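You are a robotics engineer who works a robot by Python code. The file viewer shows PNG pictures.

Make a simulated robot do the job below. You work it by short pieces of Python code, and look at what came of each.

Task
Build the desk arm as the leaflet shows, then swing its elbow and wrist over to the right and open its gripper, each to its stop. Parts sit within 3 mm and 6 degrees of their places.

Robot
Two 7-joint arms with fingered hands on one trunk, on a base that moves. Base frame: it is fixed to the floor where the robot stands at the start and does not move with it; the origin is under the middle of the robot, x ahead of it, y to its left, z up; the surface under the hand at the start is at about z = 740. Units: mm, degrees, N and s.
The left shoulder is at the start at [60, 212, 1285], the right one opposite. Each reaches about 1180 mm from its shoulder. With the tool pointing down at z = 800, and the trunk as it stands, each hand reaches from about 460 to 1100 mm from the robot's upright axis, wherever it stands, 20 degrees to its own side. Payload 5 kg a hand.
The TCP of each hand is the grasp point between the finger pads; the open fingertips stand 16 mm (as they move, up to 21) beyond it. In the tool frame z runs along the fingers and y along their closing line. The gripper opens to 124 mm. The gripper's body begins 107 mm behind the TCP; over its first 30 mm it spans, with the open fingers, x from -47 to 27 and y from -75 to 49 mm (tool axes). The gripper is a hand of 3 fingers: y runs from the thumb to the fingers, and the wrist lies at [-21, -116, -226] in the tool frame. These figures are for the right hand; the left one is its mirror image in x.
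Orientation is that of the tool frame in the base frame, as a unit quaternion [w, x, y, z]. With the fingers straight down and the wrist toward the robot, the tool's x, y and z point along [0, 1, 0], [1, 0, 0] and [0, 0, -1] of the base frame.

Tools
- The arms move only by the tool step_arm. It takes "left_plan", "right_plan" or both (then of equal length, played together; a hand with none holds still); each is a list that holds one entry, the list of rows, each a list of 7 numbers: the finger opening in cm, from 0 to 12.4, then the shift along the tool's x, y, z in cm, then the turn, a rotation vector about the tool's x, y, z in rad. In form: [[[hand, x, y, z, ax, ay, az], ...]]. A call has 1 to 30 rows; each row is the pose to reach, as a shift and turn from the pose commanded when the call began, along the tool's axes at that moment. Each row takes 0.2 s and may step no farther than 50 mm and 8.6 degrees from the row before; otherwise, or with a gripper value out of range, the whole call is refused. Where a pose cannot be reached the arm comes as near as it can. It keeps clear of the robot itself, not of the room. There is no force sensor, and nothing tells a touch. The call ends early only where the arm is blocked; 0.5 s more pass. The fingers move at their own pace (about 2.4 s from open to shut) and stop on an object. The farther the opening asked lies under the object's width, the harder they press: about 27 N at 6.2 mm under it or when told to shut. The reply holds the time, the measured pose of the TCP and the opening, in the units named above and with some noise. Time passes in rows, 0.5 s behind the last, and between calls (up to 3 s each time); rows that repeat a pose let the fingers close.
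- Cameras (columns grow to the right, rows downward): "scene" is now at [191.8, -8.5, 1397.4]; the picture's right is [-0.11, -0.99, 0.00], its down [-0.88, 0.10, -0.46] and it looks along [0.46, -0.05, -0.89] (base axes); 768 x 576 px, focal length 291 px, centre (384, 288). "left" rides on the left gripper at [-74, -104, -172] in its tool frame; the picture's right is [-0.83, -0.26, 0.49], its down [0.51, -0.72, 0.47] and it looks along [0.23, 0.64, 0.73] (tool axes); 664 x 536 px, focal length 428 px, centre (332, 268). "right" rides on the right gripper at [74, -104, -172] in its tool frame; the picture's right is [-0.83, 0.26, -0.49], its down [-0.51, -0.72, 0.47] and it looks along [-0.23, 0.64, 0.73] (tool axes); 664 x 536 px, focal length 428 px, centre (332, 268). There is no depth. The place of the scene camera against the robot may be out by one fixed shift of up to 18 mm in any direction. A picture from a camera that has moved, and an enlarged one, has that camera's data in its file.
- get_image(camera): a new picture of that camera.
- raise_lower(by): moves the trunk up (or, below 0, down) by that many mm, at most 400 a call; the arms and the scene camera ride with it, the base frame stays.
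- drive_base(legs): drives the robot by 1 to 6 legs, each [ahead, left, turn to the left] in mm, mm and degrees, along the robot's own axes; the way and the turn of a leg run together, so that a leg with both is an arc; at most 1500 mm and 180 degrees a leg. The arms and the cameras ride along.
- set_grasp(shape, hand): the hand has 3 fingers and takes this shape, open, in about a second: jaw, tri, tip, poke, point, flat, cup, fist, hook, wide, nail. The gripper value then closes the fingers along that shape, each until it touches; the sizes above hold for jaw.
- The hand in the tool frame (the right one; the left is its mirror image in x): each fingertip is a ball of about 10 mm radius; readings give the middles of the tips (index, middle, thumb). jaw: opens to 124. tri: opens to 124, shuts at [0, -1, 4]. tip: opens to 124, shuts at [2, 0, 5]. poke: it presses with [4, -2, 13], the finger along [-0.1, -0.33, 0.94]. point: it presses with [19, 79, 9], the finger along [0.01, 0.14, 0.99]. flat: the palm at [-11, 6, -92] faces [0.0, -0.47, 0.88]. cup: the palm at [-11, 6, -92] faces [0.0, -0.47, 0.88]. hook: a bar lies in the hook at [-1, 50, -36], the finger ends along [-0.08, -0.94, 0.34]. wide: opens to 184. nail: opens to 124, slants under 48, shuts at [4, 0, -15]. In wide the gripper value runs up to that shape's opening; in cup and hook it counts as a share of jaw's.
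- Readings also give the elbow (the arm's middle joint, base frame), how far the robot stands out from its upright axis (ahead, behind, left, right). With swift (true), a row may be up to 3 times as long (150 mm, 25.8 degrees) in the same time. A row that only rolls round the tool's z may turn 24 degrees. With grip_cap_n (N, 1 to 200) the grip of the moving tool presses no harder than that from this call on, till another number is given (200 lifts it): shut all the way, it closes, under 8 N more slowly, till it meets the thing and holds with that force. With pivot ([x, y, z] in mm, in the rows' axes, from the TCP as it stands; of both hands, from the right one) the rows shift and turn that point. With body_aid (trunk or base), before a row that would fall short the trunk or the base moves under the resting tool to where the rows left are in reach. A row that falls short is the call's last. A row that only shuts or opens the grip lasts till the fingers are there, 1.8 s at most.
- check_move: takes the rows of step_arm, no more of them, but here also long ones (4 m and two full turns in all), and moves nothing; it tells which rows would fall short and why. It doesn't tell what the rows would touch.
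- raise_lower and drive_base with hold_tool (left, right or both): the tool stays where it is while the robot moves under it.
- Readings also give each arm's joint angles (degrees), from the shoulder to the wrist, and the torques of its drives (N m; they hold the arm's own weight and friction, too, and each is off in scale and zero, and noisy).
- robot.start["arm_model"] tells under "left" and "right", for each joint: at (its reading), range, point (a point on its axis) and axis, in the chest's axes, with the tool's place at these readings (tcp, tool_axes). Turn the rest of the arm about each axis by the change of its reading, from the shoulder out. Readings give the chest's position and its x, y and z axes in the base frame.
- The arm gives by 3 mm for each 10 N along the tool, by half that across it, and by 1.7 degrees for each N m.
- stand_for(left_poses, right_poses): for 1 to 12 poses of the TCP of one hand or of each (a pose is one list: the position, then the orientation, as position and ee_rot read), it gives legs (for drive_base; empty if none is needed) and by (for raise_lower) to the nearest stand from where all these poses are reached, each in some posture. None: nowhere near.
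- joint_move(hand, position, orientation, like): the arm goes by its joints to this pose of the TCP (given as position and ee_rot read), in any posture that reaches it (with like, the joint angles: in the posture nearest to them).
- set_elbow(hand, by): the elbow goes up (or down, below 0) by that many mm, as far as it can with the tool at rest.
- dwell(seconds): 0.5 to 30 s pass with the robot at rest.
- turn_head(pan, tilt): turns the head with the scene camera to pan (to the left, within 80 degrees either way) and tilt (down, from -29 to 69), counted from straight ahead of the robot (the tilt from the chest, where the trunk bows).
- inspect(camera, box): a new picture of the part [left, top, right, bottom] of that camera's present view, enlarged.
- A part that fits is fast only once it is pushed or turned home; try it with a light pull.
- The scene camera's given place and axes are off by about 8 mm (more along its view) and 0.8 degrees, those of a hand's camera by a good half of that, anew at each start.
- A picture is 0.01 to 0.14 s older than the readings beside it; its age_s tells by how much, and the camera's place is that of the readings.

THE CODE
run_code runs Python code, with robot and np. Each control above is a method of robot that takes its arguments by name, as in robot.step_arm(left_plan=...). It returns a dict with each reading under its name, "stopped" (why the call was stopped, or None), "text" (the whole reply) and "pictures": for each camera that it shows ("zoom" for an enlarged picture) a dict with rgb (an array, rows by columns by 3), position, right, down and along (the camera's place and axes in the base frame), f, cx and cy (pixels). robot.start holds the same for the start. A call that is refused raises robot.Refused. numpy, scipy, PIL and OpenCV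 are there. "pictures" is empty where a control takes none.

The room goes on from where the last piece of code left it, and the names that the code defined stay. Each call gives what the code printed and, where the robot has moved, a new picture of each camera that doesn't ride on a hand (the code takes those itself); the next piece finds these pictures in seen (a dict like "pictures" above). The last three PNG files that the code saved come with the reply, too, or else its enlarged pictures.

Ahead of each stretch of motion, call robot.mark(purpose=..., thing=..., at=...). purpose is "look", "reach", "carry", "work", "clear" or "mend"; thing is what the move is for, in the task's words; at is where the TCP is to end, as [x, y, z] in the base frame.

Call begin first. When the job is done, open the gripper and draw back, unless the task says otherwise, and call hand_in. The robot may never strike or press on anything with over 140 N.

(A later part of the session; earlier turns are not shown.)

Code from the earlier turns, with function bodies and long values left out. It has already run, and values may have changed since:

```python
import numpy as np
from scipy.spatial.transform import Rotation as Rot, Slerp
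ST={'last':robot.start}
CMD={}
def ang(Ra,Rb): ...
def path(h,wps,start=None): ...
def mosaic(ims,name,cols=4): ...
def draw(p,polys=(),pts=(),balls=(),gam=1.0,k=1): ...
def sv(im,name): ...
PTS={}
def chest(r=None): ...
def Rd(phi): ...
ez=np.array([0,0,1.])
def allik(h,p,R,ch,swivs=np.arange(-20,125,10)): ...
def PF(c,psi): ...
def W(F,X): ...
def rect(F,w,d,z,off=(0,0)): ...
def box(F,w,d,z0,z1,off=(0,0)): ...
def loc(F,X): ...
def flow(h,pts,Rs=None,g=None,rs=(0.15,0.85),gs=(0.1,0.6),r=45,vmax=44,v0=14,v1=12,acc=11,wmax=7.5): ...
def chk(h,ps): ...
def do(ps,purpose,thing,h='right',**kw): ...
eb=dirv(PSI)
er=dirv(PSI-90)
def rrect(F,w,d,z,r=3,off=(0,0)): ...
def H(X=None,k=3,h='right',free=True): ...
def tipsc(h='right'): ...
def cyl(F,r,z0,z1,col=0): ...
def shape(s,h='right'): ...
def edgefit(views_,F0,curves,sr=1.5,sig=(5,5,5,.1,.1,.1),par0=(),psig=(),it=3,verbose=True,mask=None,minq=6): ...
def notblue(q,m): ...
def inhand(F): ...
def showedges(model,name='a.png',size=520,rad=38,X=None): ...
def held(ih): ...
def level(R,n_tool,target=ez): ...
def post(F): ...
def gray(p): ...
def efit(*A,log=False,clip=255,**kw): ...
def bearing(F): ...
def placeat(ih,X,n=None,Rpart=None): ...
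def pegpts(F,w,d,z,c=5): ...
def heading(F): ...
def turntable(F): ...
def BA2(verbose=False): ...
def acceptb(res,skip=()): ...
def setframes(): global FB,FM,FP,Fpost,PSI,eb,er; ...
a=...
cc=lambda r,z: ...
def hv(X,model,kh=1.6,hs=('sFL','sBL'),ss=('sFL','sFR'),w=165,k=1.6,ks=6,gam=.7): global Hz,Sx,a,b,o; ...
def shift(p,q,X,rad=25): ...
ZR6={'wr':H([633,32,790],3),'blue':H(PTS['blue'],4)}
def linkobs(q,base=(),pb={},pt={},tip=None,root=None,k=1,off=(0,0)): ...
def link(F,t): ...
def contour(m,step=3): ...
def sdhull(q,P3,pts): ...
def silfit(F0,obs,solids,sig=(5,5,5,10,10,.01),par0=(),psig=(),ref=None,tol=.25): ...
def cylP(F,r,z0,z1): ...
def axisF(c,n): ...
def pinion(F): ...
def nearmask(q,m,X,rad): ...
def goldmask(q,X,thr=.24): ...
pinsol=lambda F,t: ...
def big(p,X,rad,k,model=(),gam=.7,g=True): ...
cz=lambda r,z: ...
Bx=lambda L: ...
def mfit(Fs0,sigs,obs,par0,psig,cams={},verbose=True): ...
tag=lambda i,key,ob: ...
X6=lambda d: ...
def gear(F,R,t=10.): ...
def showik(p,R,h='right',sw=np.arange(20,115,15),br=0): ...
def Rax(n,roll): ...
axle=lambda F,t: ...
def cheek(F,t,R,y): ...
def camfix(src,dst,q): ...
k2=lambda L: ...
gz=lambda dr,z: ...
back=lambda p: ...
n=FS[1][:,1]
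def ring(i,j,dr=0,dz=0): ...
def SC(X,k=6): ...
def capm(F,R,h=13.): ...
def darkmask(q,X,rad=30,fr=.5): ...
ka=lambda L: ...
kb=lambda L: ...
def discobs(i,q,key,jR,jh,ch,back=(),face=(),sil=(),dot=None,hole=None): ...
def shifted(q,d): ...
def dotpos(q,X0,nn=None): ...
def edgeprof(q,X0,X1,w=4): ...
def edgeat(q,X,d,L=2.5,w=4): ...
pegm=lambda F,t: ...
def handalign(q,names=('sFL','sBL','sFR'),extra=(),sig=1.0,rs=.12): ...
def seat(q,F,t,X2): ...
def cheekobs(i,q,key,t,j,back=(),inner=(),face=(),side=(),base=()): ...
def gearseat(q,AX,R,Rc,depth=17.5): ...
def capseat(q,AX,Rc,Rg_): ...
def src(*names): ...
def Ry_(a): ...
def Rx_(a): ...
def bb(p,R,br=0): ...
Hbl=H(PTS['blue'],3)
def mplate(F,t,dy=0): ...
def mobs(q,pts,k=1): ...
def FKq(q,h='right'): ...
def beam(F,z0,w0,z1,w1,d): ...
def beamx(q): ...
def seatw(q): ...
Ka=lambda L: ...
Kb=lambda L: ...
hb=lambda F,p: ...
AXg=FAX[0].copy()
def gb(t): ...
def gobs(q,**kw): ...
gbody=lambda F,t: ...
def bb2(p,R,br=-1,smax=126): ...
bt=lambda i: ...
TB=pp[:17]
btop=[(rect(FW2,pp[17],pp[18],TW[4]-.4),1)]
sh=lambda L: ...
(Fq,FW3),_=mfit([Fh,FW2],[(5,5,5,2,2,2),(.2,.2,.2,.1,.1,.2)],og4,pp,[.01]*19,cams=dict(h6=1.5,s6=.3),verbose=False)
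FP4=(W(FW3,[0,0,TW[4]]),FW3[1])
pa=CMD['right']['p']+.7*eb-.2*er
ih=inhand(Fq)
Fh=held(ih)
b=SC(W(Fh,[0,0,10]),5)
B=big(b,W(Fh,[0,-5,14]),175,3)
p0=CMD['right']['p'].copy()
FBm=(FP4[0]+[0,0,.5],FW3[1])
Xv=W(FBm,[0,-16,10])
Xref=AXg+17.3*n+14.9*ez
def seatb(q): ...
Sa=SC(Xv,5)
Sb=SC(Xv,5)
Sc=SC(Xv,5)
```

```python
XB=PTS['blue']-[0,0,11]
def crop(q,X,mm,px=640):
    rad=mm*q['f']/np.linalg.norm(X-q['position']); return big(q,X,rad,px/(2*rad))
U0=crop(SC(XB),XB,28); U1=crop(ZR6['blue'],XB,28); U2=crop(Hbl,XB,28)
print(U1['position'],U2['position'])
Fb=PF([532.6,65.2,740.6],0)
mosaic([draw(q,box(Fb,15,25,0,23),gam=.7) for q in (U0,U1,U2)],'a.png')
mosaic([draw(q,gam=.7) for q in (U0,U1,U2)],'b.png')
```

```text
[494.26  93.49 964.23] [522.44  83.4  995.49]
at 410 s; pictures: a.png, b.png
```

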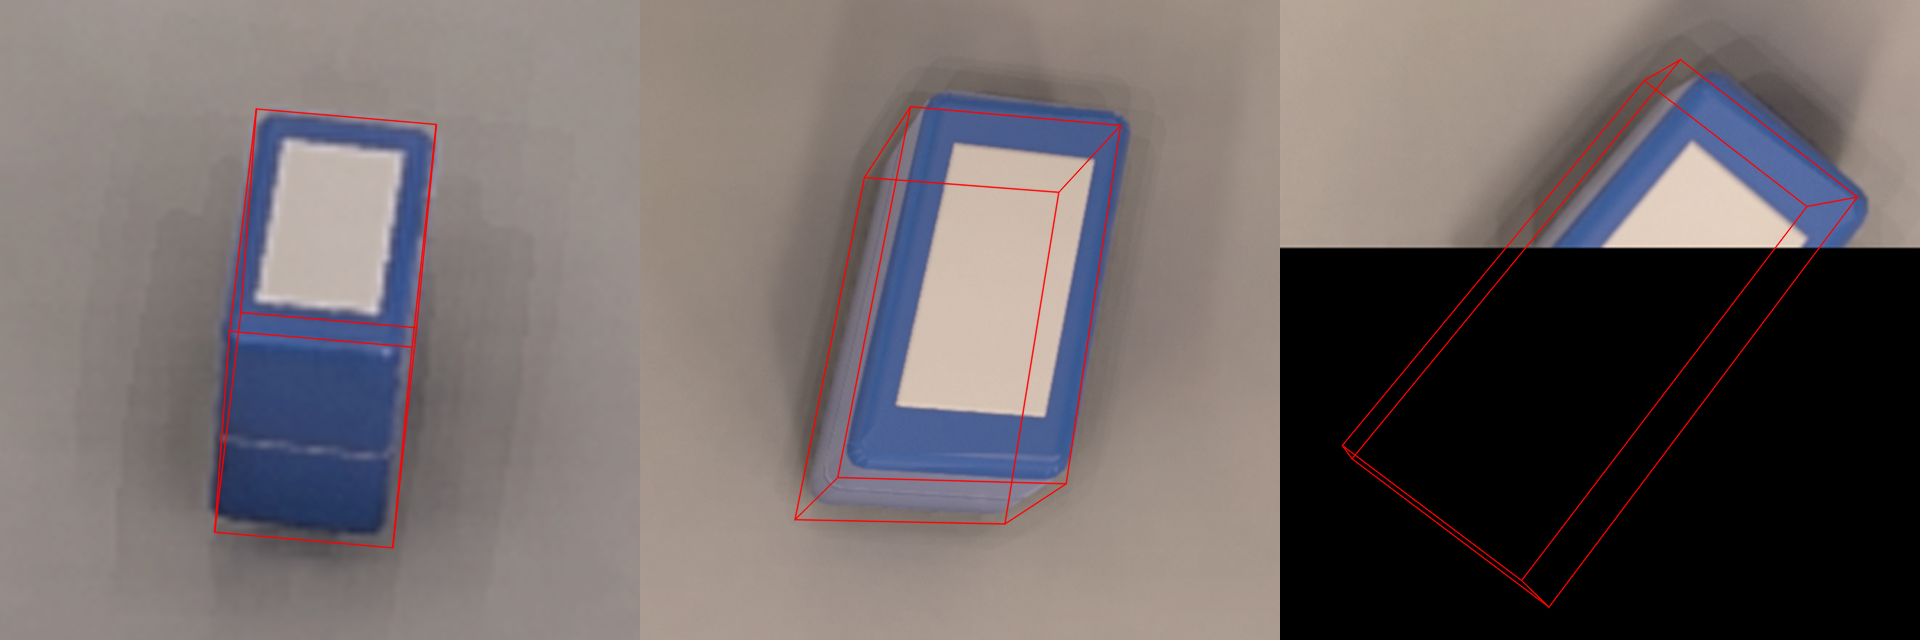

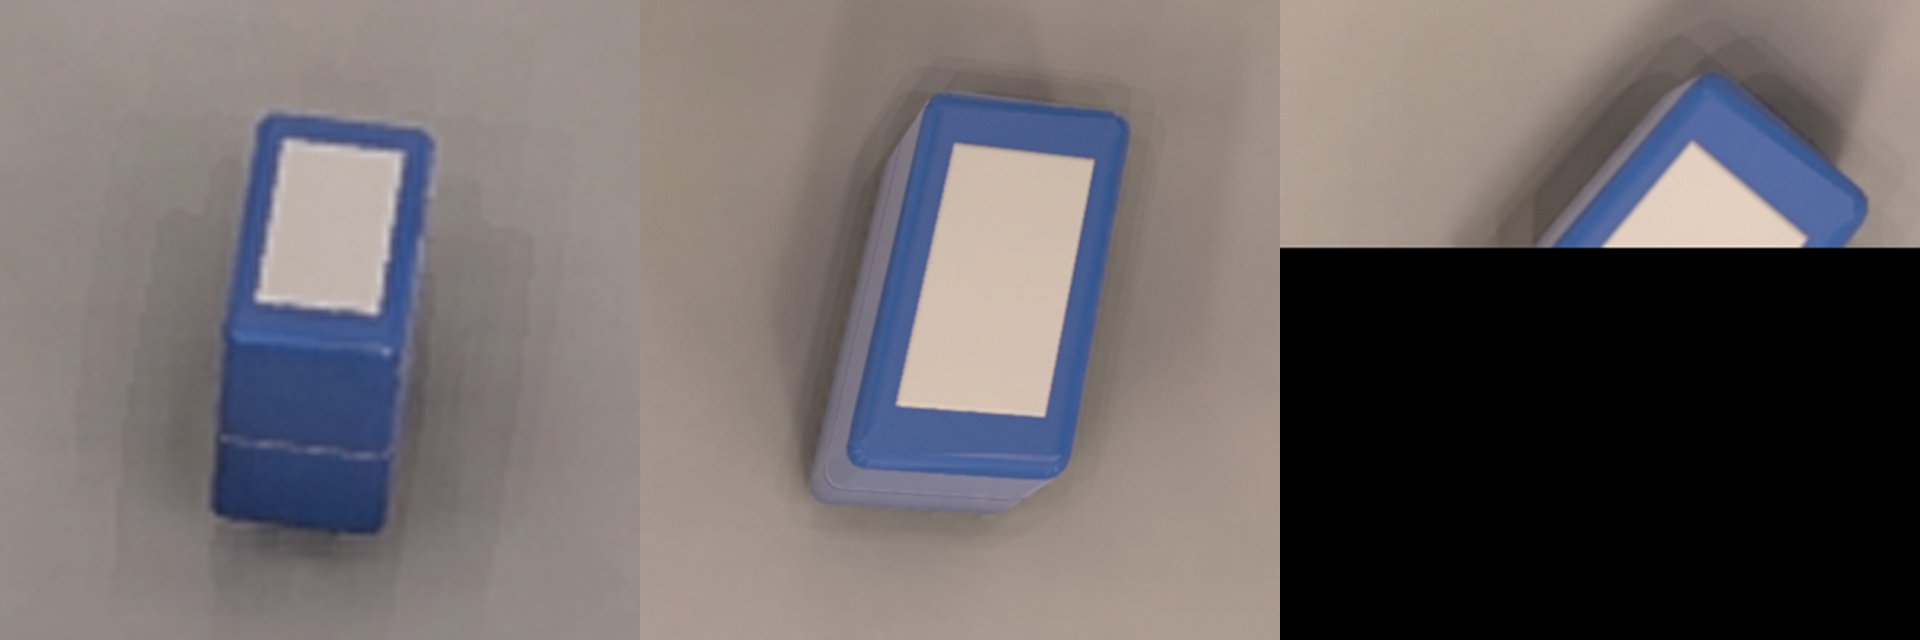

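```python
BLM=dict(base=lambda F,t:rrect(F,t[0],t[1],0,1.5),top=lambda F,t:rrect(F,t[0]-.2,t[1]-.2,t[2]-.6,1.5),lab=lambda F,t:rect(F,t[3],t[4],t[2]+.1),seam=lambda F,t:rrect(F,t[0],t[1],t[5],1.5))
def pobs(M,q,**kw):
    ob=[]
    for k,v in kw.items():
        if isinstance(v,dict): ob+=[(q,(lambda k,i:lambda F,t:M[k](F,t)[i])(k,i),[uv]) for i,uv in v.items()]
        else: ob.append((q,M[k],v))
    return ob
blue=lambda F,t:[(BLM[k](F,t),c) for k,c in dict(base=0,top=0,lab=1,seam=3).items()]
ou0=tag(0,'s',pobs(BLM,U0,lab={0:(255,301),1:(379,315),2:(405,152),3:(283,139)},base=[(213,510),(225,520),(300,527),(372,533),(384,522)],top=[(260,122),(275,113),(350,121),(425,130),(435,142),(420,250),(240,230)],seam=[(225,437),(300,447),(385,456)]))
ou0+=tag(0,'h',pobs(BLM,U1,lab={0:(256,405),1:(405,417),2:(454,159),3:(314,143)},base=[(172,485),(182,503),(270,509),(355,513),(245,180),(210,320)],top=[(290,100),(305,93),(400,104),(480,115),(490,130),(460,290),(430,462),(420,477),(320,474),(220,468),(208,452),(248,280)],seam=[(190,482),(280,492),(370,497)]))
(Fb,),TL=mfit([Fb],[(3,3,.3,.05,.05,4)],ou0,[15,25,23,10,18,10],[3]*6,cams=dict(s=.6,h=.8))
FBm=(FBm[0]+[0,0,.5]+.4*er,FBm[1]); SPG=W(FBm,[0,-TB[1]/2-TB[14],TB[13]]); print('side peg tip',SPG)
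ch=chest()
for roll in (70,90,110,-90):
    R=Rax(n,roll)
    print(roll,[bb2(SPG-d*n,R) for d in (8,28,45)])
print(bb2(W(Fb,[0,0,20]),Rd(heading(Fb))),bb2(W(Fb,[0,0,20]),Rd(heading(Fb)+180)))
```

```text
pose 0 [534.24  65.08 740.64] head -1.97 axis [-0.01  0.01 57.3 ] sd [0.67 0.65 0.3  0.05 0.05 0.32]
par [15.04 26.13 20.76 10.18 18.25  9.08] sd [0.14 0.21 0.29 0.15 0.18 0.28]
cams {'s': array([-0.19, -0.38, -0.22]), 'h': array([0.23, 0.86, 0.08])}
res [ 0.12  0.06  0.01  0.04 -0.04  0.18  0.    0.14 -0.09  0.22  0.08 -0.07 -0.33 -0.11 -0.06 -0.07 -0.05 -0.    0.14  0.03 -0.04 -0.01  0.12 -0.03  0.12  0.03
  0.04  0.07  0.06  0.02  0.01 -0.13 -0.07 -0.07 -0.14 -0.27 -0.09  0.16 -0.04 -0.08 -0.04  0.01 -0.09  0.15  0.34  0.18  0.35  0.27 -0.03  0.06 -0.14 -0.18]
side peg tip [ 355.6   207.53 1116.18]
70 [(0, 8, [34, -5, -23, 136, 12, -70, -113]), (0, 6, [33, -4, -24, 138, 11, -71, -112]), (0, 4, [31, -4, -25, 140, 10, -71, -111])]
90 [(0, 9, [30, -3, -21, 135, 19, -53, -102]), (0, 7, [28, -2, -22, 137, 18, -54, -101]), (0, 5, [26, -1, -23, 139, 16, -54, -100])]
110 [(0, 11, [26, -1, -21, 133, 24, -35, -90]), (0, 9, [24, 0, -22, 135, 22, -35, -89]), (0, 7, [22, 0, -23, 137, 20, -35, -88])]
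-90 [(14, 18, [43, -4, -51, 114, -78, -97, 141]), (14, 17, [42, -3, -53, 116, -80, -98, 140]), (7, 17, [37, -6, -51, 118, -84, -93, 139])]
(91, 49, [92, 36, -95, 91, 32, -66, 88]) (126, 19, [102, 5, -128, 25, 140, -96, -152])
at 410 s; pictures: none, as the robot has not moved
```

```python
pn=np.r_[p0[:2],1135.5]
do(path('right',[dict(p=pn,n=1),dict(g=62,n=2),dict(p=pn+[0,0,14],n=1),dict(p=pn+[0,0,52],v=20)]),'clear','gripper body',quiet=True)
r=shape('tip')
Hgb=H(W(FBm,[0,0,20]),1.3); Hgb2=handalign(Hgb,('sFL','sBR','sBL'),sig=1.2); Hgb=camfix(Hgb,Hgb2,H(W(FBm,[0,0,20]),3))
Rg=Rd(heading(Fb)); pg=W(Fb,[0,0,19.5])-2*Rg[:,0]; ph=pg+[0,0,16]
ps=flow('right',[[440,90,1185],[520,20,960],pg+[0,0,70],ph],Rs=[Rg],g=42,gs=(.1,.6),rs=(.03,.7),r=50,v0=14,v1=8,vmax=42,acc=9)
for p,R,g in ps[::2]: print(np.round(p),'wrist',np.round(p+R@[-21,-116,-226]),'cam',np.round(p+R@[74,-104,-172]),'thumb',np.round(p+R@[0,-g/2-22,12]),g)
chk('right',ps)
```

```text
every row is in reach
116.8 [[0.8, 70.3, 3.7], [-13.6, -4.1, -53.2], [-0.3, -71.2, 3.7]] 413.1
miss sBL None
cam shift [ 0.79  0.9  -0.03  0.09 -0.09 -0.02] res [-0.01  0.01  0.   -0.01]
[ 389.  198. 1187.] wrist [ 394.  313. 1415.] cam [ 475.  319. 1341.] thumb [ 369.  280. 1177.] 124.0
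[ 414.  145. 1186.] wrist [ 390.  252. 1416.] cam [ 470.  277. 1345.] thumb [ 394.  184. 1176.] 42
[ 445.   89. 1165.] wrist [ 390.  179. 1397.] cam [ 463.  225. 1330.] thumb [ 417.  122. 1155.] 42
[ 469.   65. 1105.] wrist [ 387.  131. 1337.] cam [ 449.  196. 1273.] thumb [ 434.   91. 1095.] 42
[ 491.   45. 1042.] wrist [ 389.   82. 1273.] cam [ 436.  162. 1213.] thumb [ 451.   62. 1031.] 42
[513.  28. 978.] wrist [ 399.   31. 1206.] cam [ 426.  122. 1150.] thumb [470.  36. 967.] 42
[526.  38. 907.] wrist [ 409.   21. 1133.] cam [ 424.  115. 1079.] thumb [483.  39. 895.] 42
[533.  60. 835.] wrist [ 417.   43. 1061.] cam [ 432.  138. 1007.] thumb [490.  62. 823.] 42
[534.  63. 788.] wrist [ 418.   46. 1014.] cam [433. 141. 960.] thumb [491.  65. 776.] 42
every row is in reach
at 414 s; pictures: scene, 1631_zoom.png, 1633_zoom.png, 1635_zoom.png
```

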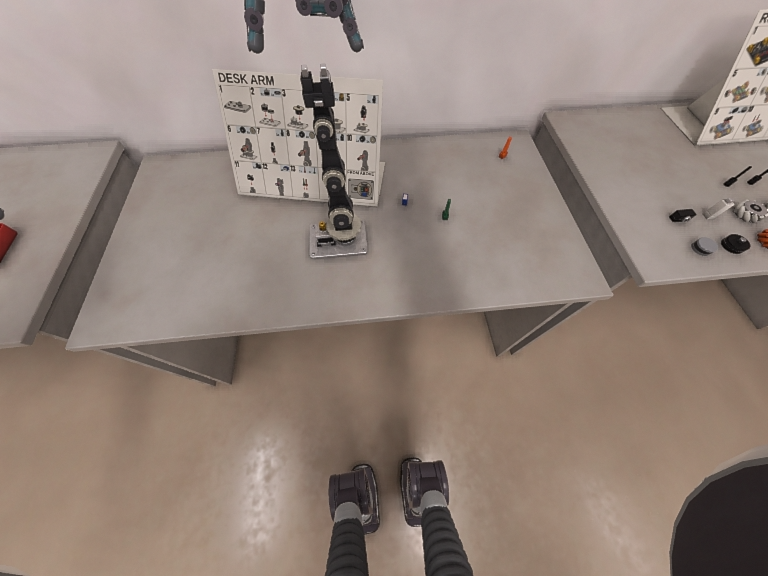

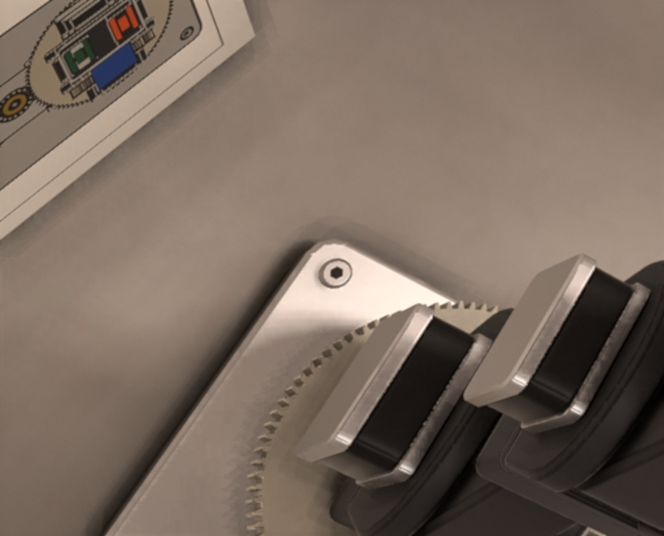

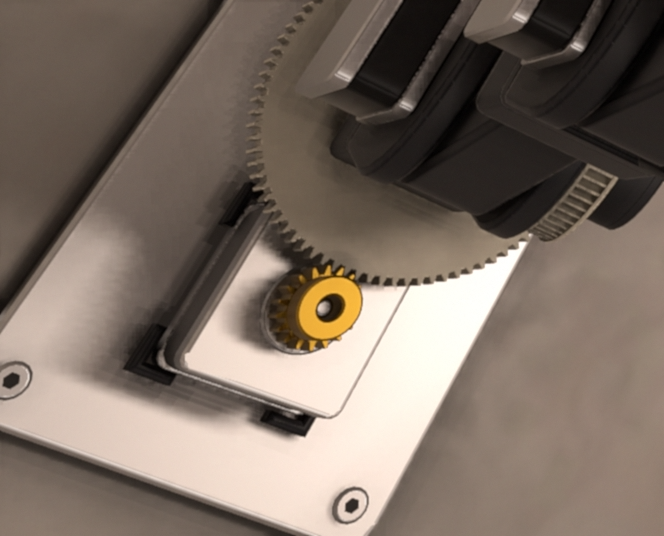

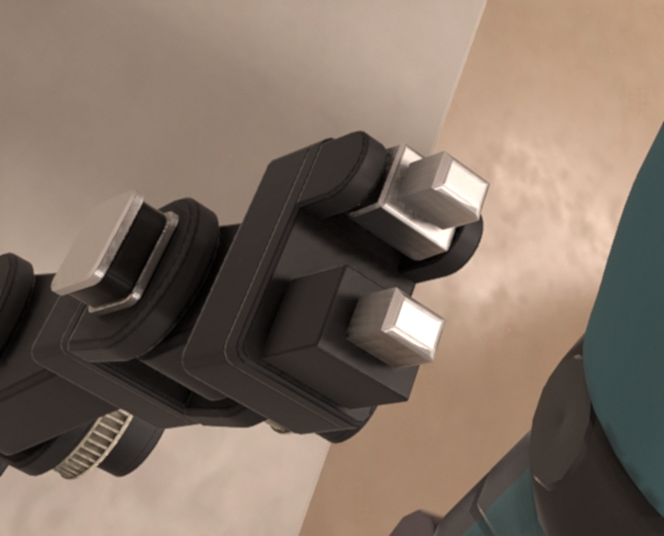

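```python
do(ps,'reach','blue box'); print(ST['last']['right_fingertips'])
hv(W(Fb,[0,0,12]),blue(Fb,TL),kh=2.5,hs=(),ss=(),w=100,gam=.7)
Sgb=SC(W(FBm,[0,-10,20]),6)
sv(draw(big(Sgb,W(FBm,[0,-5,22]),170,3),gbody(FBm,TB),gam=.55),'c.png')
```

```text
every row is in reach
right tcp [532.71  64.49 774.55] err [-1.46  1.41 -1.6 ] (read [-0.67  0.92 -0.74] ) aerr [ 0.2  -0.01 -0.16] w 40.4 q [ 111.   30. -124.   91.   42.  -56.  104.]
[[0.8, 30.9, 4.9], [-12.9, -3.6, -56.8], [0.1, -31.4, 3.6]]
at 420 s; pictures: scene, a.png, b.png, c.png
```

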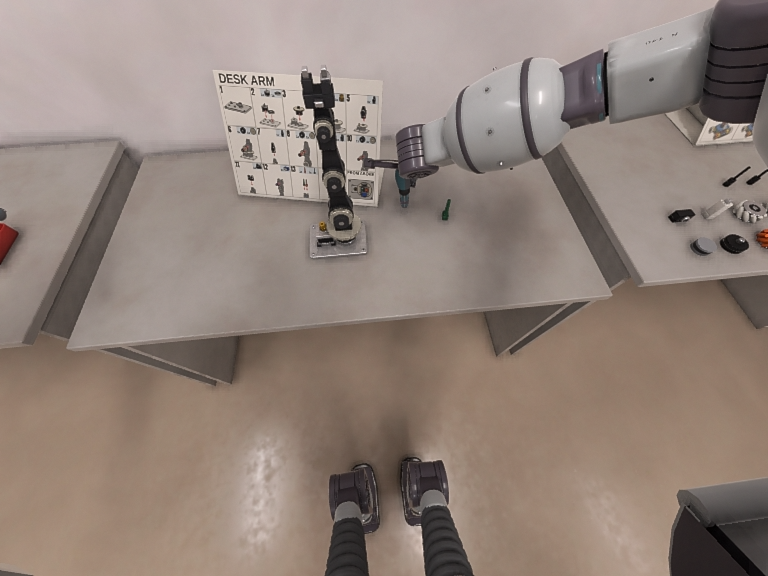

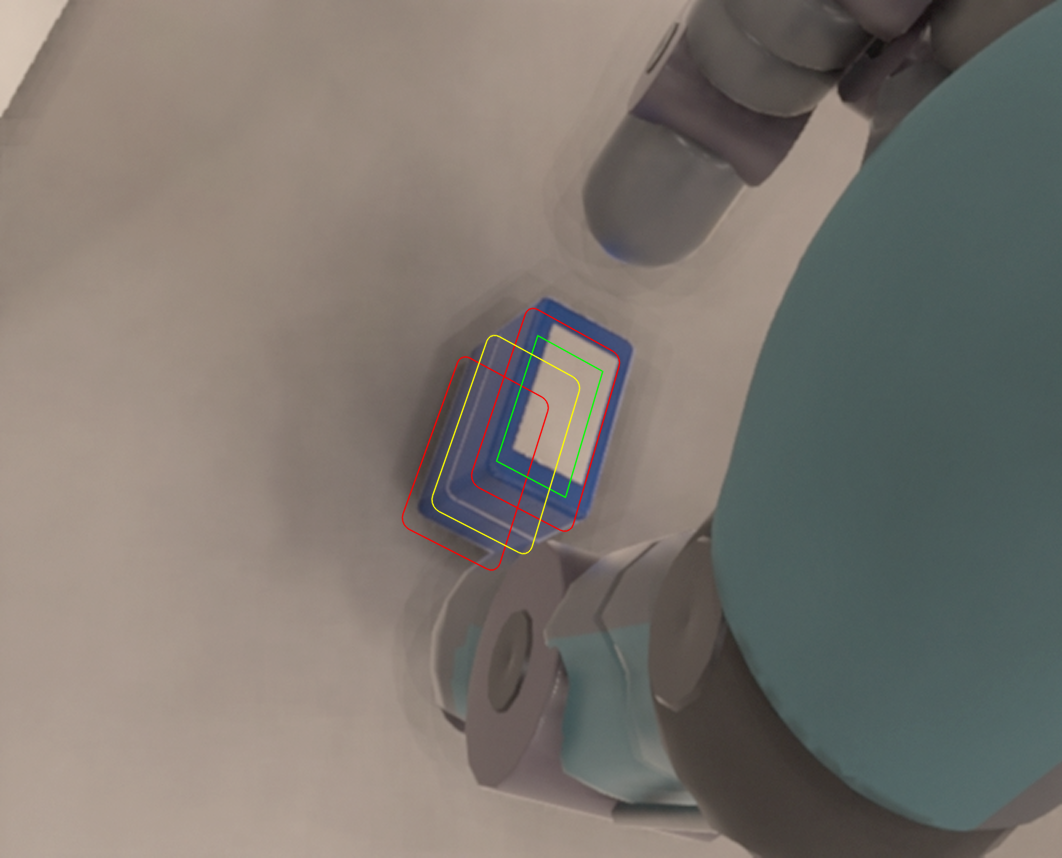

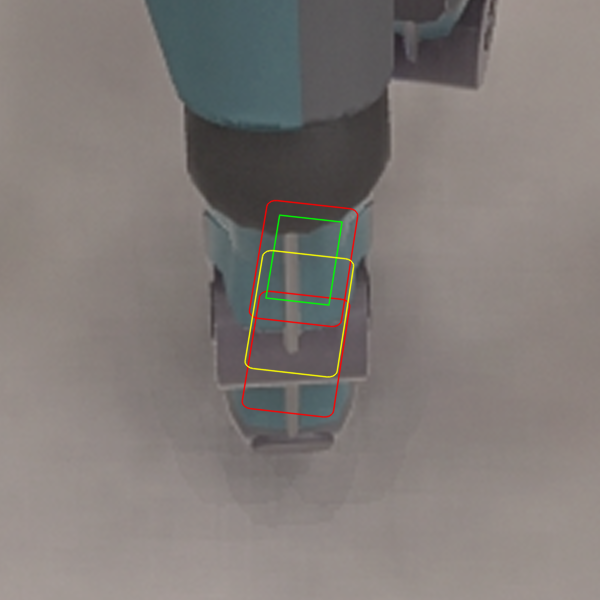

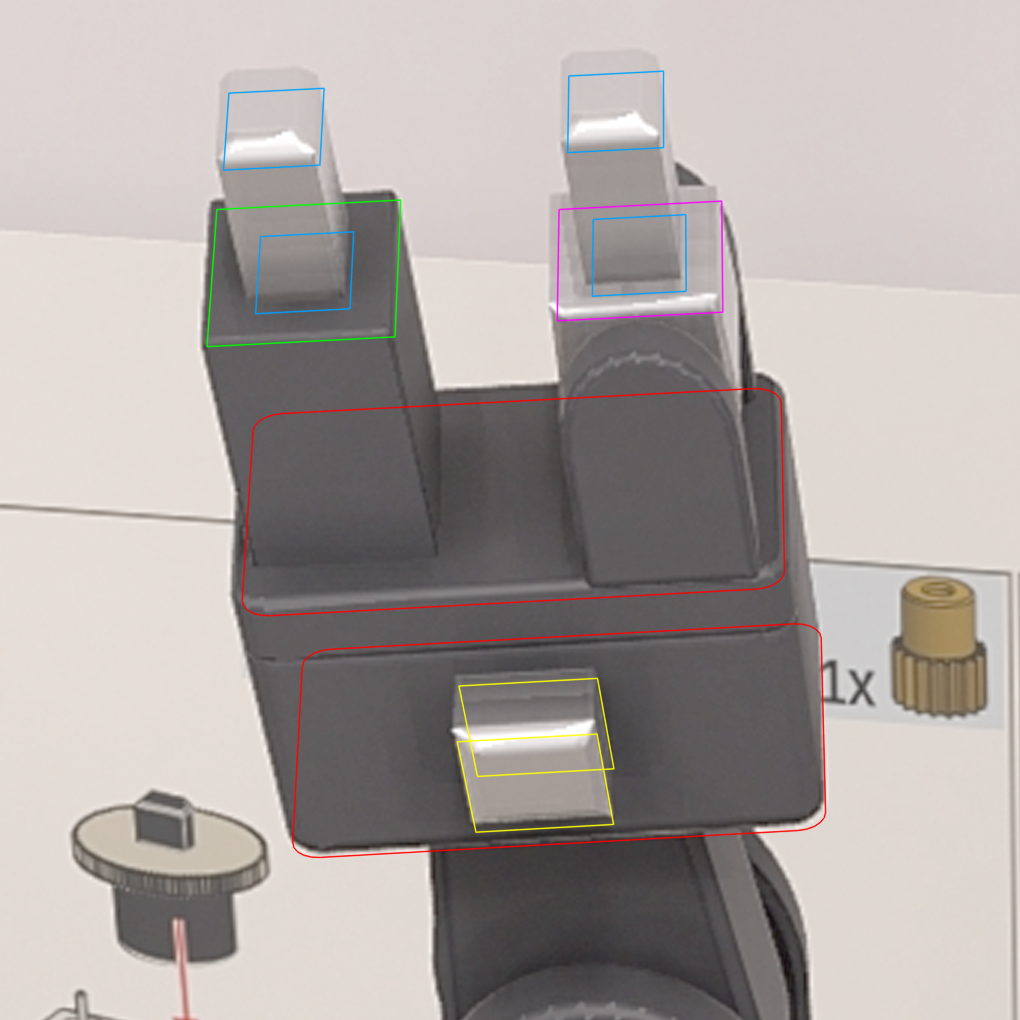

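```python
pg2=pg+1.4*Rg[:,1]+[0,0,.7]
do(path('right',[dict(p=pg2+[0,0,5],v=10),dict(p=pg2,g=35,n=1),dict(g=29,n=1),dict(g=24,n=1),dict(g=15,n=2)]),'reach','blue box'); print(ST['last']['right_fingertips'])
do(path('right',[dict(p=pg2+[0,0,5],n=1),dict(p=pg2+[0,0,25],v=10)]),'carry','blue box'); print(ST['last']['right_fingertips'])
c=CMD['right']; Fh=(c['p']+c['R']@[.5,0,19.5],Fb[1])
hv(W(Fh,[0,0,12]),blue(Fh,TL),kh=2.5,hs=(),ss=(),w=100,gam=.7)
```

```text
every row is in reach
right tcp [533.86  64.04 760.38] err [-1.7   1.01 -0.46] (read [-1.97  0.56 -0.84] ) aerr [ 0.21 -0.03 -0.02] w 23.6 q [ 109.   30. -124.   90.   41.  -55.  104.]
[[3.2, 19.7, 4.9], [-13.3, -4.8, -69.7], [0.3, -20.2, 2.3]]
every row is in reach
right tcp [534.26  63.7  786.3 ] err [-1.31  0.66  0.45] (read [-0.87 -0.54 -0.34] ) aerr [ 0.35 -0.09 -0.01] w 22.9 q [ 112.   31. -124.   92.   42.  -56.  104.]
[[3.2, 19.7, 4.9], [-13.6, -3.1, -71.1], [0.3, -20.2, 2.3]]
at 423 s; pictures: scene, a.png, b.png
```

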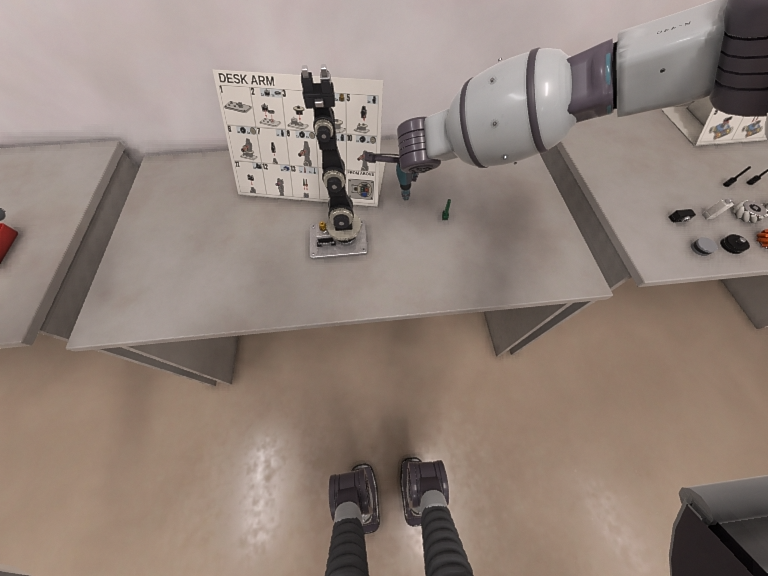

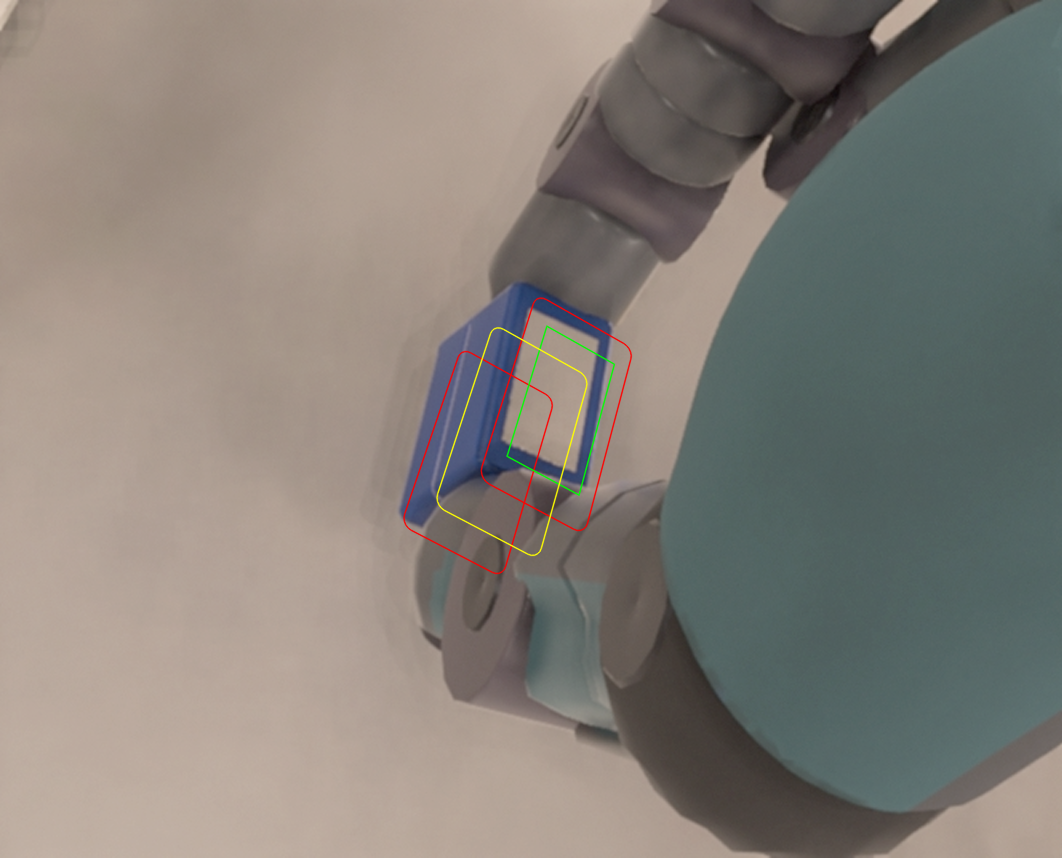

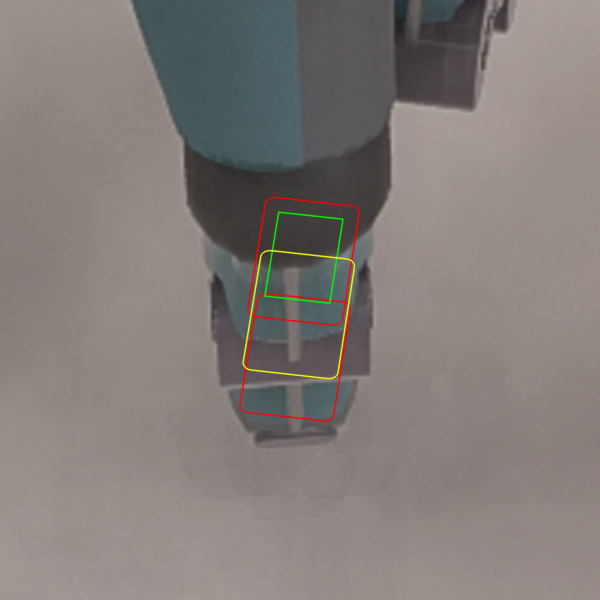

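```python
ou1=tag(0,'h1',pobs(BLM,a,lab={k:(u/1.6,v/1.6) for k,(u,v) in {0:(502,440),1:(576,472),2:(599,339),3:(530,309)}.items()},base=Ka([(402,512),(420,430),(438,350),(415,525)]),seam=Ka([(432,485),(450,400),(470,328)]),top=Ka([(522,283),(570,304),(610,327),(600,410),(588,480)])))
(Fq,),_=mfit([Fh],[(2,2,1,5,5,6)],ou1,TL,[.02]*6,cams=dict(h1=.3))
ih=inhand(Fq); print(ih)
FBm=(FBm[0]-.4*er+.6*ez,FBm[1]); SPG=W(FBm,[0,-TB[1]/2-TB[14],TB[13]])
RB=np.stack([ez,np.cross(ez,n),-n],1); RB[:,0]=np.cross(RB[:,1],RB[:,2])
p1,R1=placeat(ih,SPG-7*n,Rpart=RB); print(p1,ang(R1,Rax(n,90)))
c=CMD['right']; ch=chest()
ps=flow('right',[np.r_[c['p'][:2],840],[480,5,1010],p1-14*n+75*er-[0,0,15],p1-16*n,p1],Rs=[R1],rs=(.12,.93),r=45,v0=10,v1=7,vmax=38,acc=7,wmax=7)
for p,R,g in ps[::2]:
    s=allik('right',p,R,ch,[110]); print(np.round(p),'cam',np.round(p+R@[74,-104,-172]),'index',np.round(loc(FBm,p+R@[3,28,15])),'box',np.round(loc(FBm,p+R@ih[0])),[np.round(o_[1]).astype(int).tolist() for o_ in s if o_[1][5]<0 and o_[1][0]>0][:1])
print(len(ps)); chk('right',ps)
```

```text
pose 0 [536.77  65.17 765.82] head 2.48 axis [ 2.45  0.42 57.25] sd [0.45 0.61 0.82 0.81 0.73 0.65]
par [15.04 26.13 20.76 10.18 18.25  9.08] sd [0.02 0.02 0.02 0.02 0.02 0.02]
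cams {'h1': array([-0.02, -0.03,  0.04])}
res [-0.03 -0.03 -0.12  0.05 -0.16  0.28 -0.15 -0.05 -0.21 -0.11  0.08 -0.05  0.2   0.39 -0.05 -0.21 -0.07 -0.19 -0.06 -0.11]
(array([ 2.18,  1.13, 20.03]), array([[-1.  ,  0.08,  0.01],
       [ 0.08,  1.  ,  0.04],
       [-0.01,  0.04, -1.  ]]))
[ 329.73  199.81 1118.94] 5.099452418061154
[536.  63. 799.] cam [434. 141. 971.] index [ 183.  148. -322.] box [ 178.  122. -327.] [[109, 33, -118, 93, 42, -60, 99]]
[532.  60. 846.] cam [ 431.  137. 1018.] index [ 186.  145. -276.] box [ 180.  118. -281.] [[114, 35, -118, 97, 45, -61, 98]]
[519.  46. 889.] cam [ 384.  124. 1036.] index [ 194.  131. -229.] box [ 193.  105. -237.] [[117, 38, -119, 105, 35, -66, 95]]
[506.  32. 931.] cam [ 339.  102. 1046.] index [ 202.  116. -183.] box [ 206.   92. -194.] [[119, 41, -120, 113, 25, -70, 90]]
[492.  18. 973.] cam [ 301.   72. 1054.] index [ 209.  100. -137.] box [ 218.   78. -151.] [[122, 44, -122, 120, 15, -72, 84]]
[ 469.   17. 1013.] cam [ 262.   48. 1058.] index [200.  76. -95.] box [ 215.   58. -109.] [[124, 47, -123, 127, 6, -74, 77]]
[ 437.   40. 1037.] cam [ 223.   42. 1048.] index [167.  48. -68.] box [186.  34. -82.] [[123, 46, -124, 132, -4, -77, 70]]
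[ 404.   66. 1058.] cam [ 193.   36. 1037.] index [131.  19. -46.] box [153.  10. -59.] [[122, 45, -125, 136, -14, -79, 61]]
[ 372.   92. 1079.] cam [ 173.   28. 1032.] index [ 94. -11. -25.] box [120. -15. -36.] [[122, 44, -126, 139, -22, -77, 52]]
[ 341.  121. 1099.] cam [ 164.   22. 1032.] index [ 56. -38.  -7.] box [ 83. -38. -13.] [[121, 43, -127, 141, -29, -74, 43]]
[ 323.  161. 1112.] cam [ 174.   29. 1032.] index [ 11. -52.   5.] box [ 37. -47.   2.] [[121, 41, -126, 140, -33, -68, 34]]
[ 320.  197. 1119.] cam [ 180.   57. 1038.] index [-26. -49.  11.] box [  0. -42.  10.] [[121, 37, -124, 138, -32, -67, 31]]
24
every row is in reach
at 423 s; pictures: scene
```

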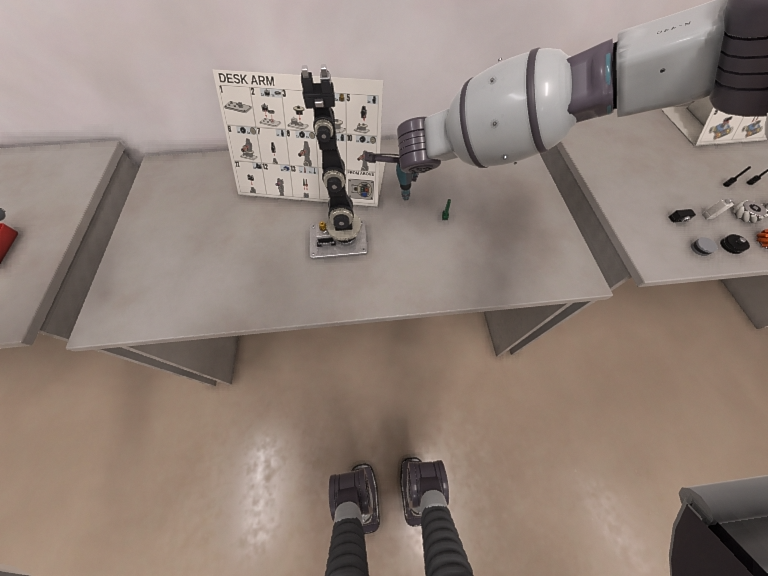

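```python
do(ps,'carry','blue box'); print(ST['last']['right_fingertips'])
Fh=held(ih); Xm=SPG-3*n
hv(Xm,blue(Fh,TL)+gbody(FBm,TB),kh=2.2,hs=(),ss=(),w=150,gam=.55)
A=big(a,Xm,210,2.5); B=big(b,Xm+[0,0,6],150,3.4)
sv(draw(A,[],gam=.5),'a.png'); sv(draw(B,[],gam=.55),'b.png'); sv(draw(A,blue(Fh,TL)+gbody(FBm,TB),gam=.5),'c.png')
```

```text
every row is in reach
right tcp [ 330.43  200.86 1118.18] err [ 0.7   1.05 -0.76] (read [-0.53 -1.21 -2.54] ) aerr [ 0.   -0.1  -0.12] w 22.9 q [ 120.   38. -123.  136.  -32.  -66.   31.]
[[5.5, 20.9, 5.7], [-13.6, -3.1, -71.1], [1.8, -20.0, 3.1]]
at 429 s; pictures: scene, a.png, b.png, c.png
```

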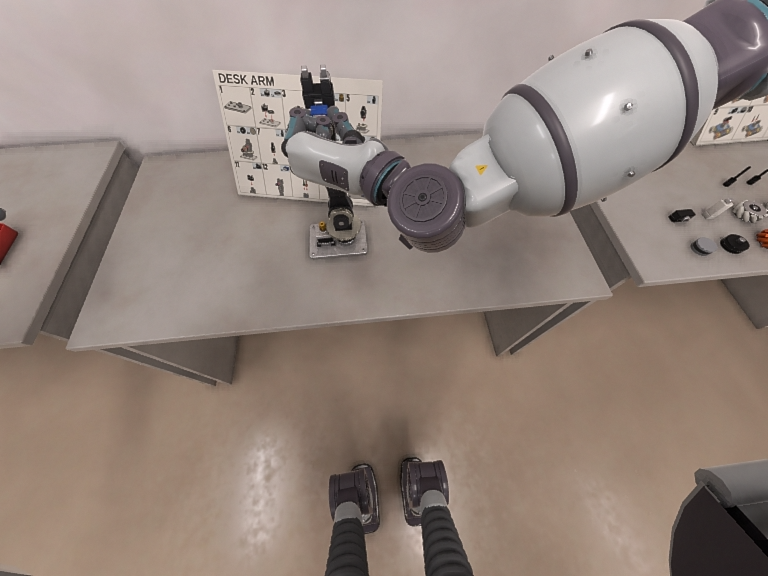

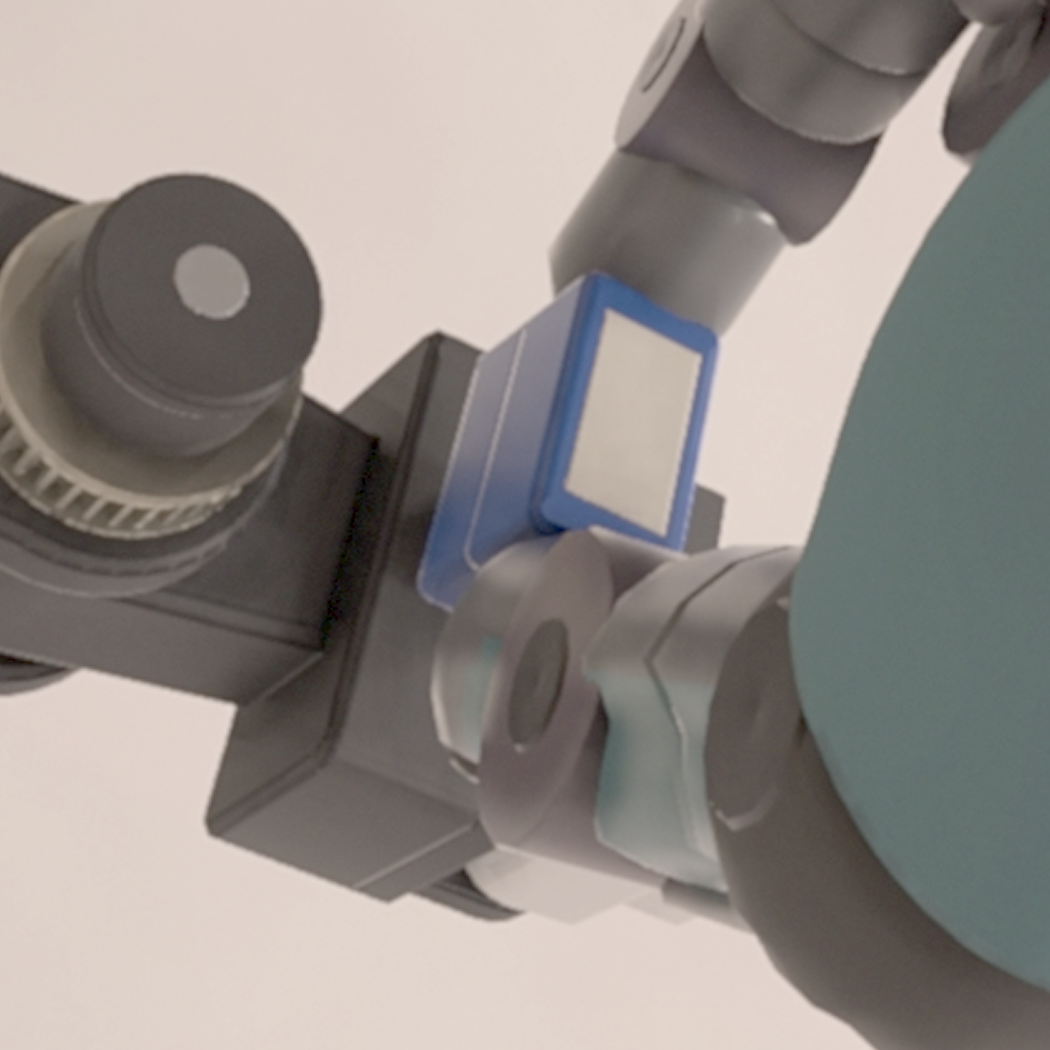

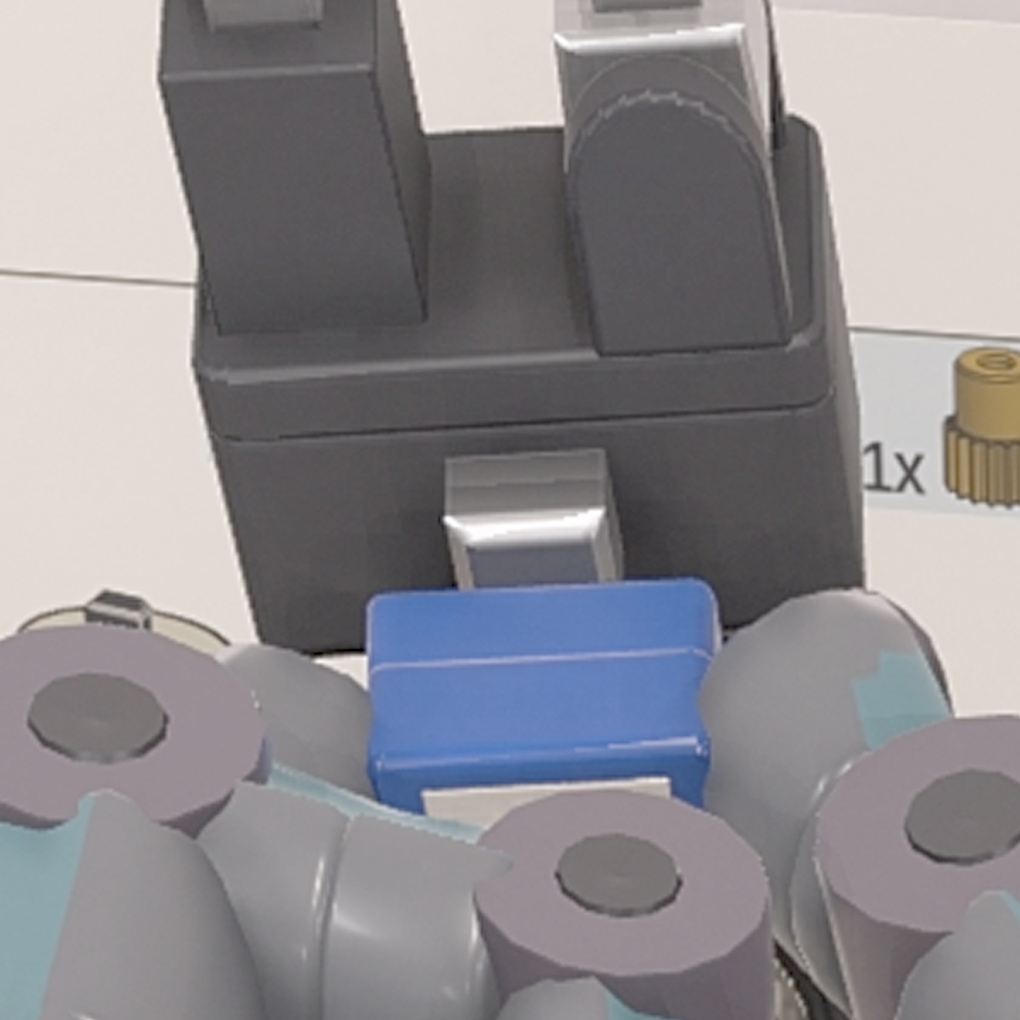

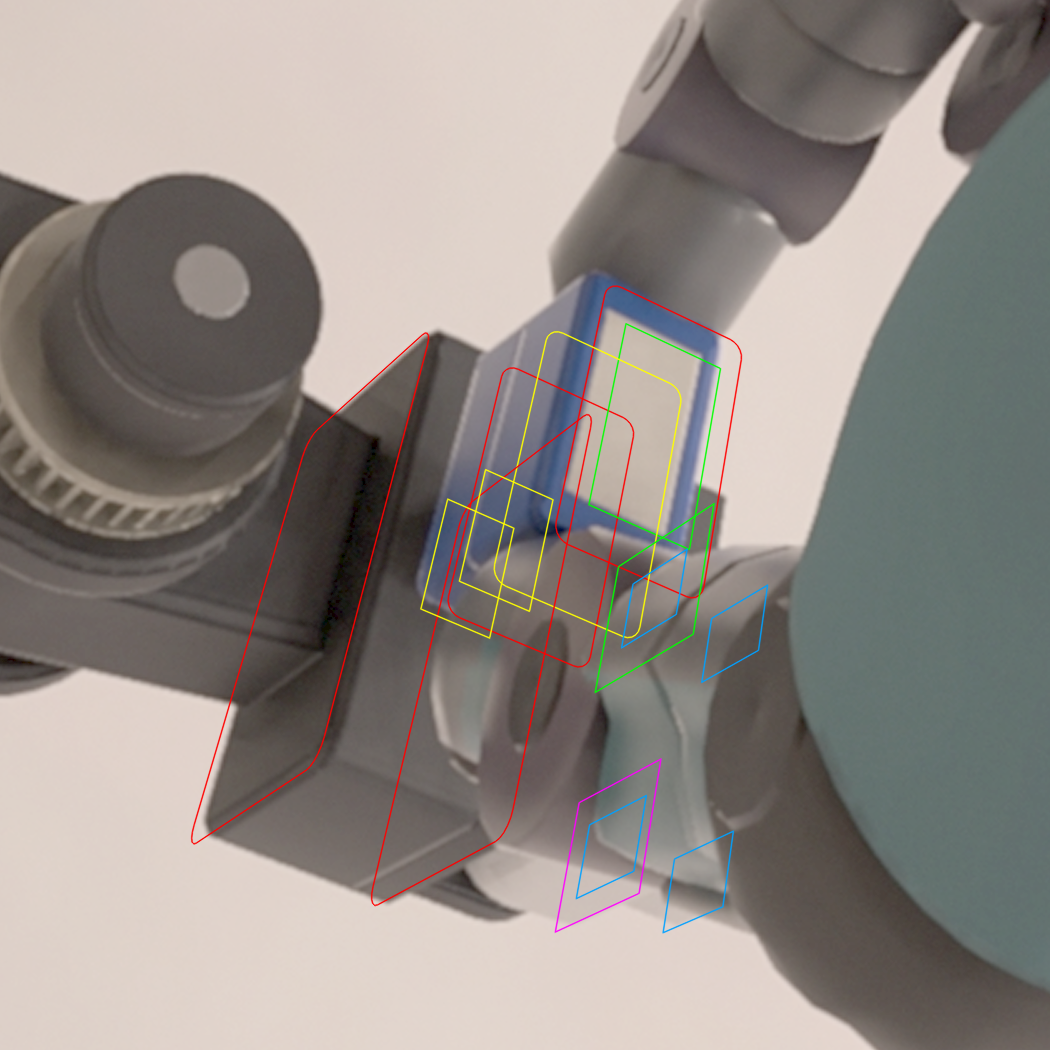

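```python
ou=tag(0,'h',pobs(BLM,A,lab={0:(565,490),1:(667,537),2:(702,355),3:(607,308)},base=[(418,580),(440,500),(478,360),(432,600)],seam=[(467,550),(490,460),(527,330)],top=[(597,272),(718,340),(702,450),(686,545)]))
ou+=tag(0,'s',pobs(BLM,B,lab={1:(668,783),2:(423,793)},base=[(370,602),(385,593),(540,586),(700,578),(716,592)],seam=[(375,668),(540,660),(708,652)],top=[(385,762),(540,753),(695,744)]))
def const(ob,T): return [(q,(lambda f:lambda F,p:f(F,T))(f),uv) for q,f,uv in ob]
ou+=tag(1,'h',const(gobs(A,base=[(438,338),(387,560),(336,740),(318,767),(260,805),(213,832),(208,820),(235,712),(345,408),(400,365)],top=[(392,898)],post={0:(723,497)}),TB))
ou+=tag(1,'s',const(gobs(B,sr={3:(446,458),2:(606,450)},st={3:(444,518),2:(606,510)},top=[(200,368),(230,378),(450,366),(800,342),(500,131),(810,118)],post={0:(160,80),1:(373,68)},jaw={0:(557,42),1:(745,32)},base=[(262,640),(320,653),(863,585)]),TB))
(Fq,FBq),_=mfit([Fh,FBm],[(4,4,4,6,6,6),(.6,.5,.6,.3,.4,.4)],ou,TL,[.05]*6,cams=dict(h=1.3,s=.1))
FSP=(W(FBq,[0,-TB[1]/2-TB[14],TB[13]]),FBq[1])
print('lead face',loc(FSP,Fq[0]),'rot',FBq[1].T@np.degrees(Rot.from_matrix(Fq[1]@RB.T).as_rotvec())); print(inhand(Fq))
sv(draw(B,blue(Fq,TL)+gbody(FBq,TB),gam=.55),'b.png')
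```

```text
pose 0 [ 348.    204.74 1112.51] head 103.01 axis [-55.83 -12.9   -0.16] sd [0.3  0.2  0.46 0.52 0.46 0.41]
pose 1 [ 379.97  212.69 1106.39] head 12.26 axis [-0.17  0.12 57.3 ] sd [0.16 0.44 0.27 0.24 0.15 0.29]
par [15.05 26.13 20.78 10.17 18.25  9.07] sd [0.05 0.05 0.06 0.05 0.05 0.05]
cams {'h': array([ 0.39, -1.09, -1.27]), 's': array([-0.  ,  0.02,  0.01])}
res [-0.2  -0.17 -0.24 -0.15 -0.16 -0.03 -0.2  -0.02  0.47  0.42  0.4  -0.12  0.1   0.09 -0.23 -0.17 -0.34 -0.02  0.19  0.33 -0.19  0.04  0.06  0.11  0.11  0.05
  0.14  0.03  0.14 -0.11  0.14 -0.34 -0.25 -0.15  0.03 -0.59 -0.15  0.02  0.03  0.38  0.13 -0.3  -0.18  0.33  0.07  0.07  0.22  0.1   0.03 -0.13 -0.12  0.14
  0.37 -0.16  0.21  0.12 -0.12 -0.02 -0.05  0.29  0.68 -0.15 -0.69 -0.07 -0.73 -0.02 -0.08  0.02 -0.17 -0.24  0.02 -0.12]
lead face [ 1.   -7.9  -3.91] rot [0.08 0.98 0.12]
(array([ 6.32, -0.57, 18.95]), array([[-1.  ,  0.06,  0.01],
       [ 0.06,  1.  ,  0.04],
       [-0.01,  0.04, -1.  ]]))
at 429 s; pictures: b.png
```

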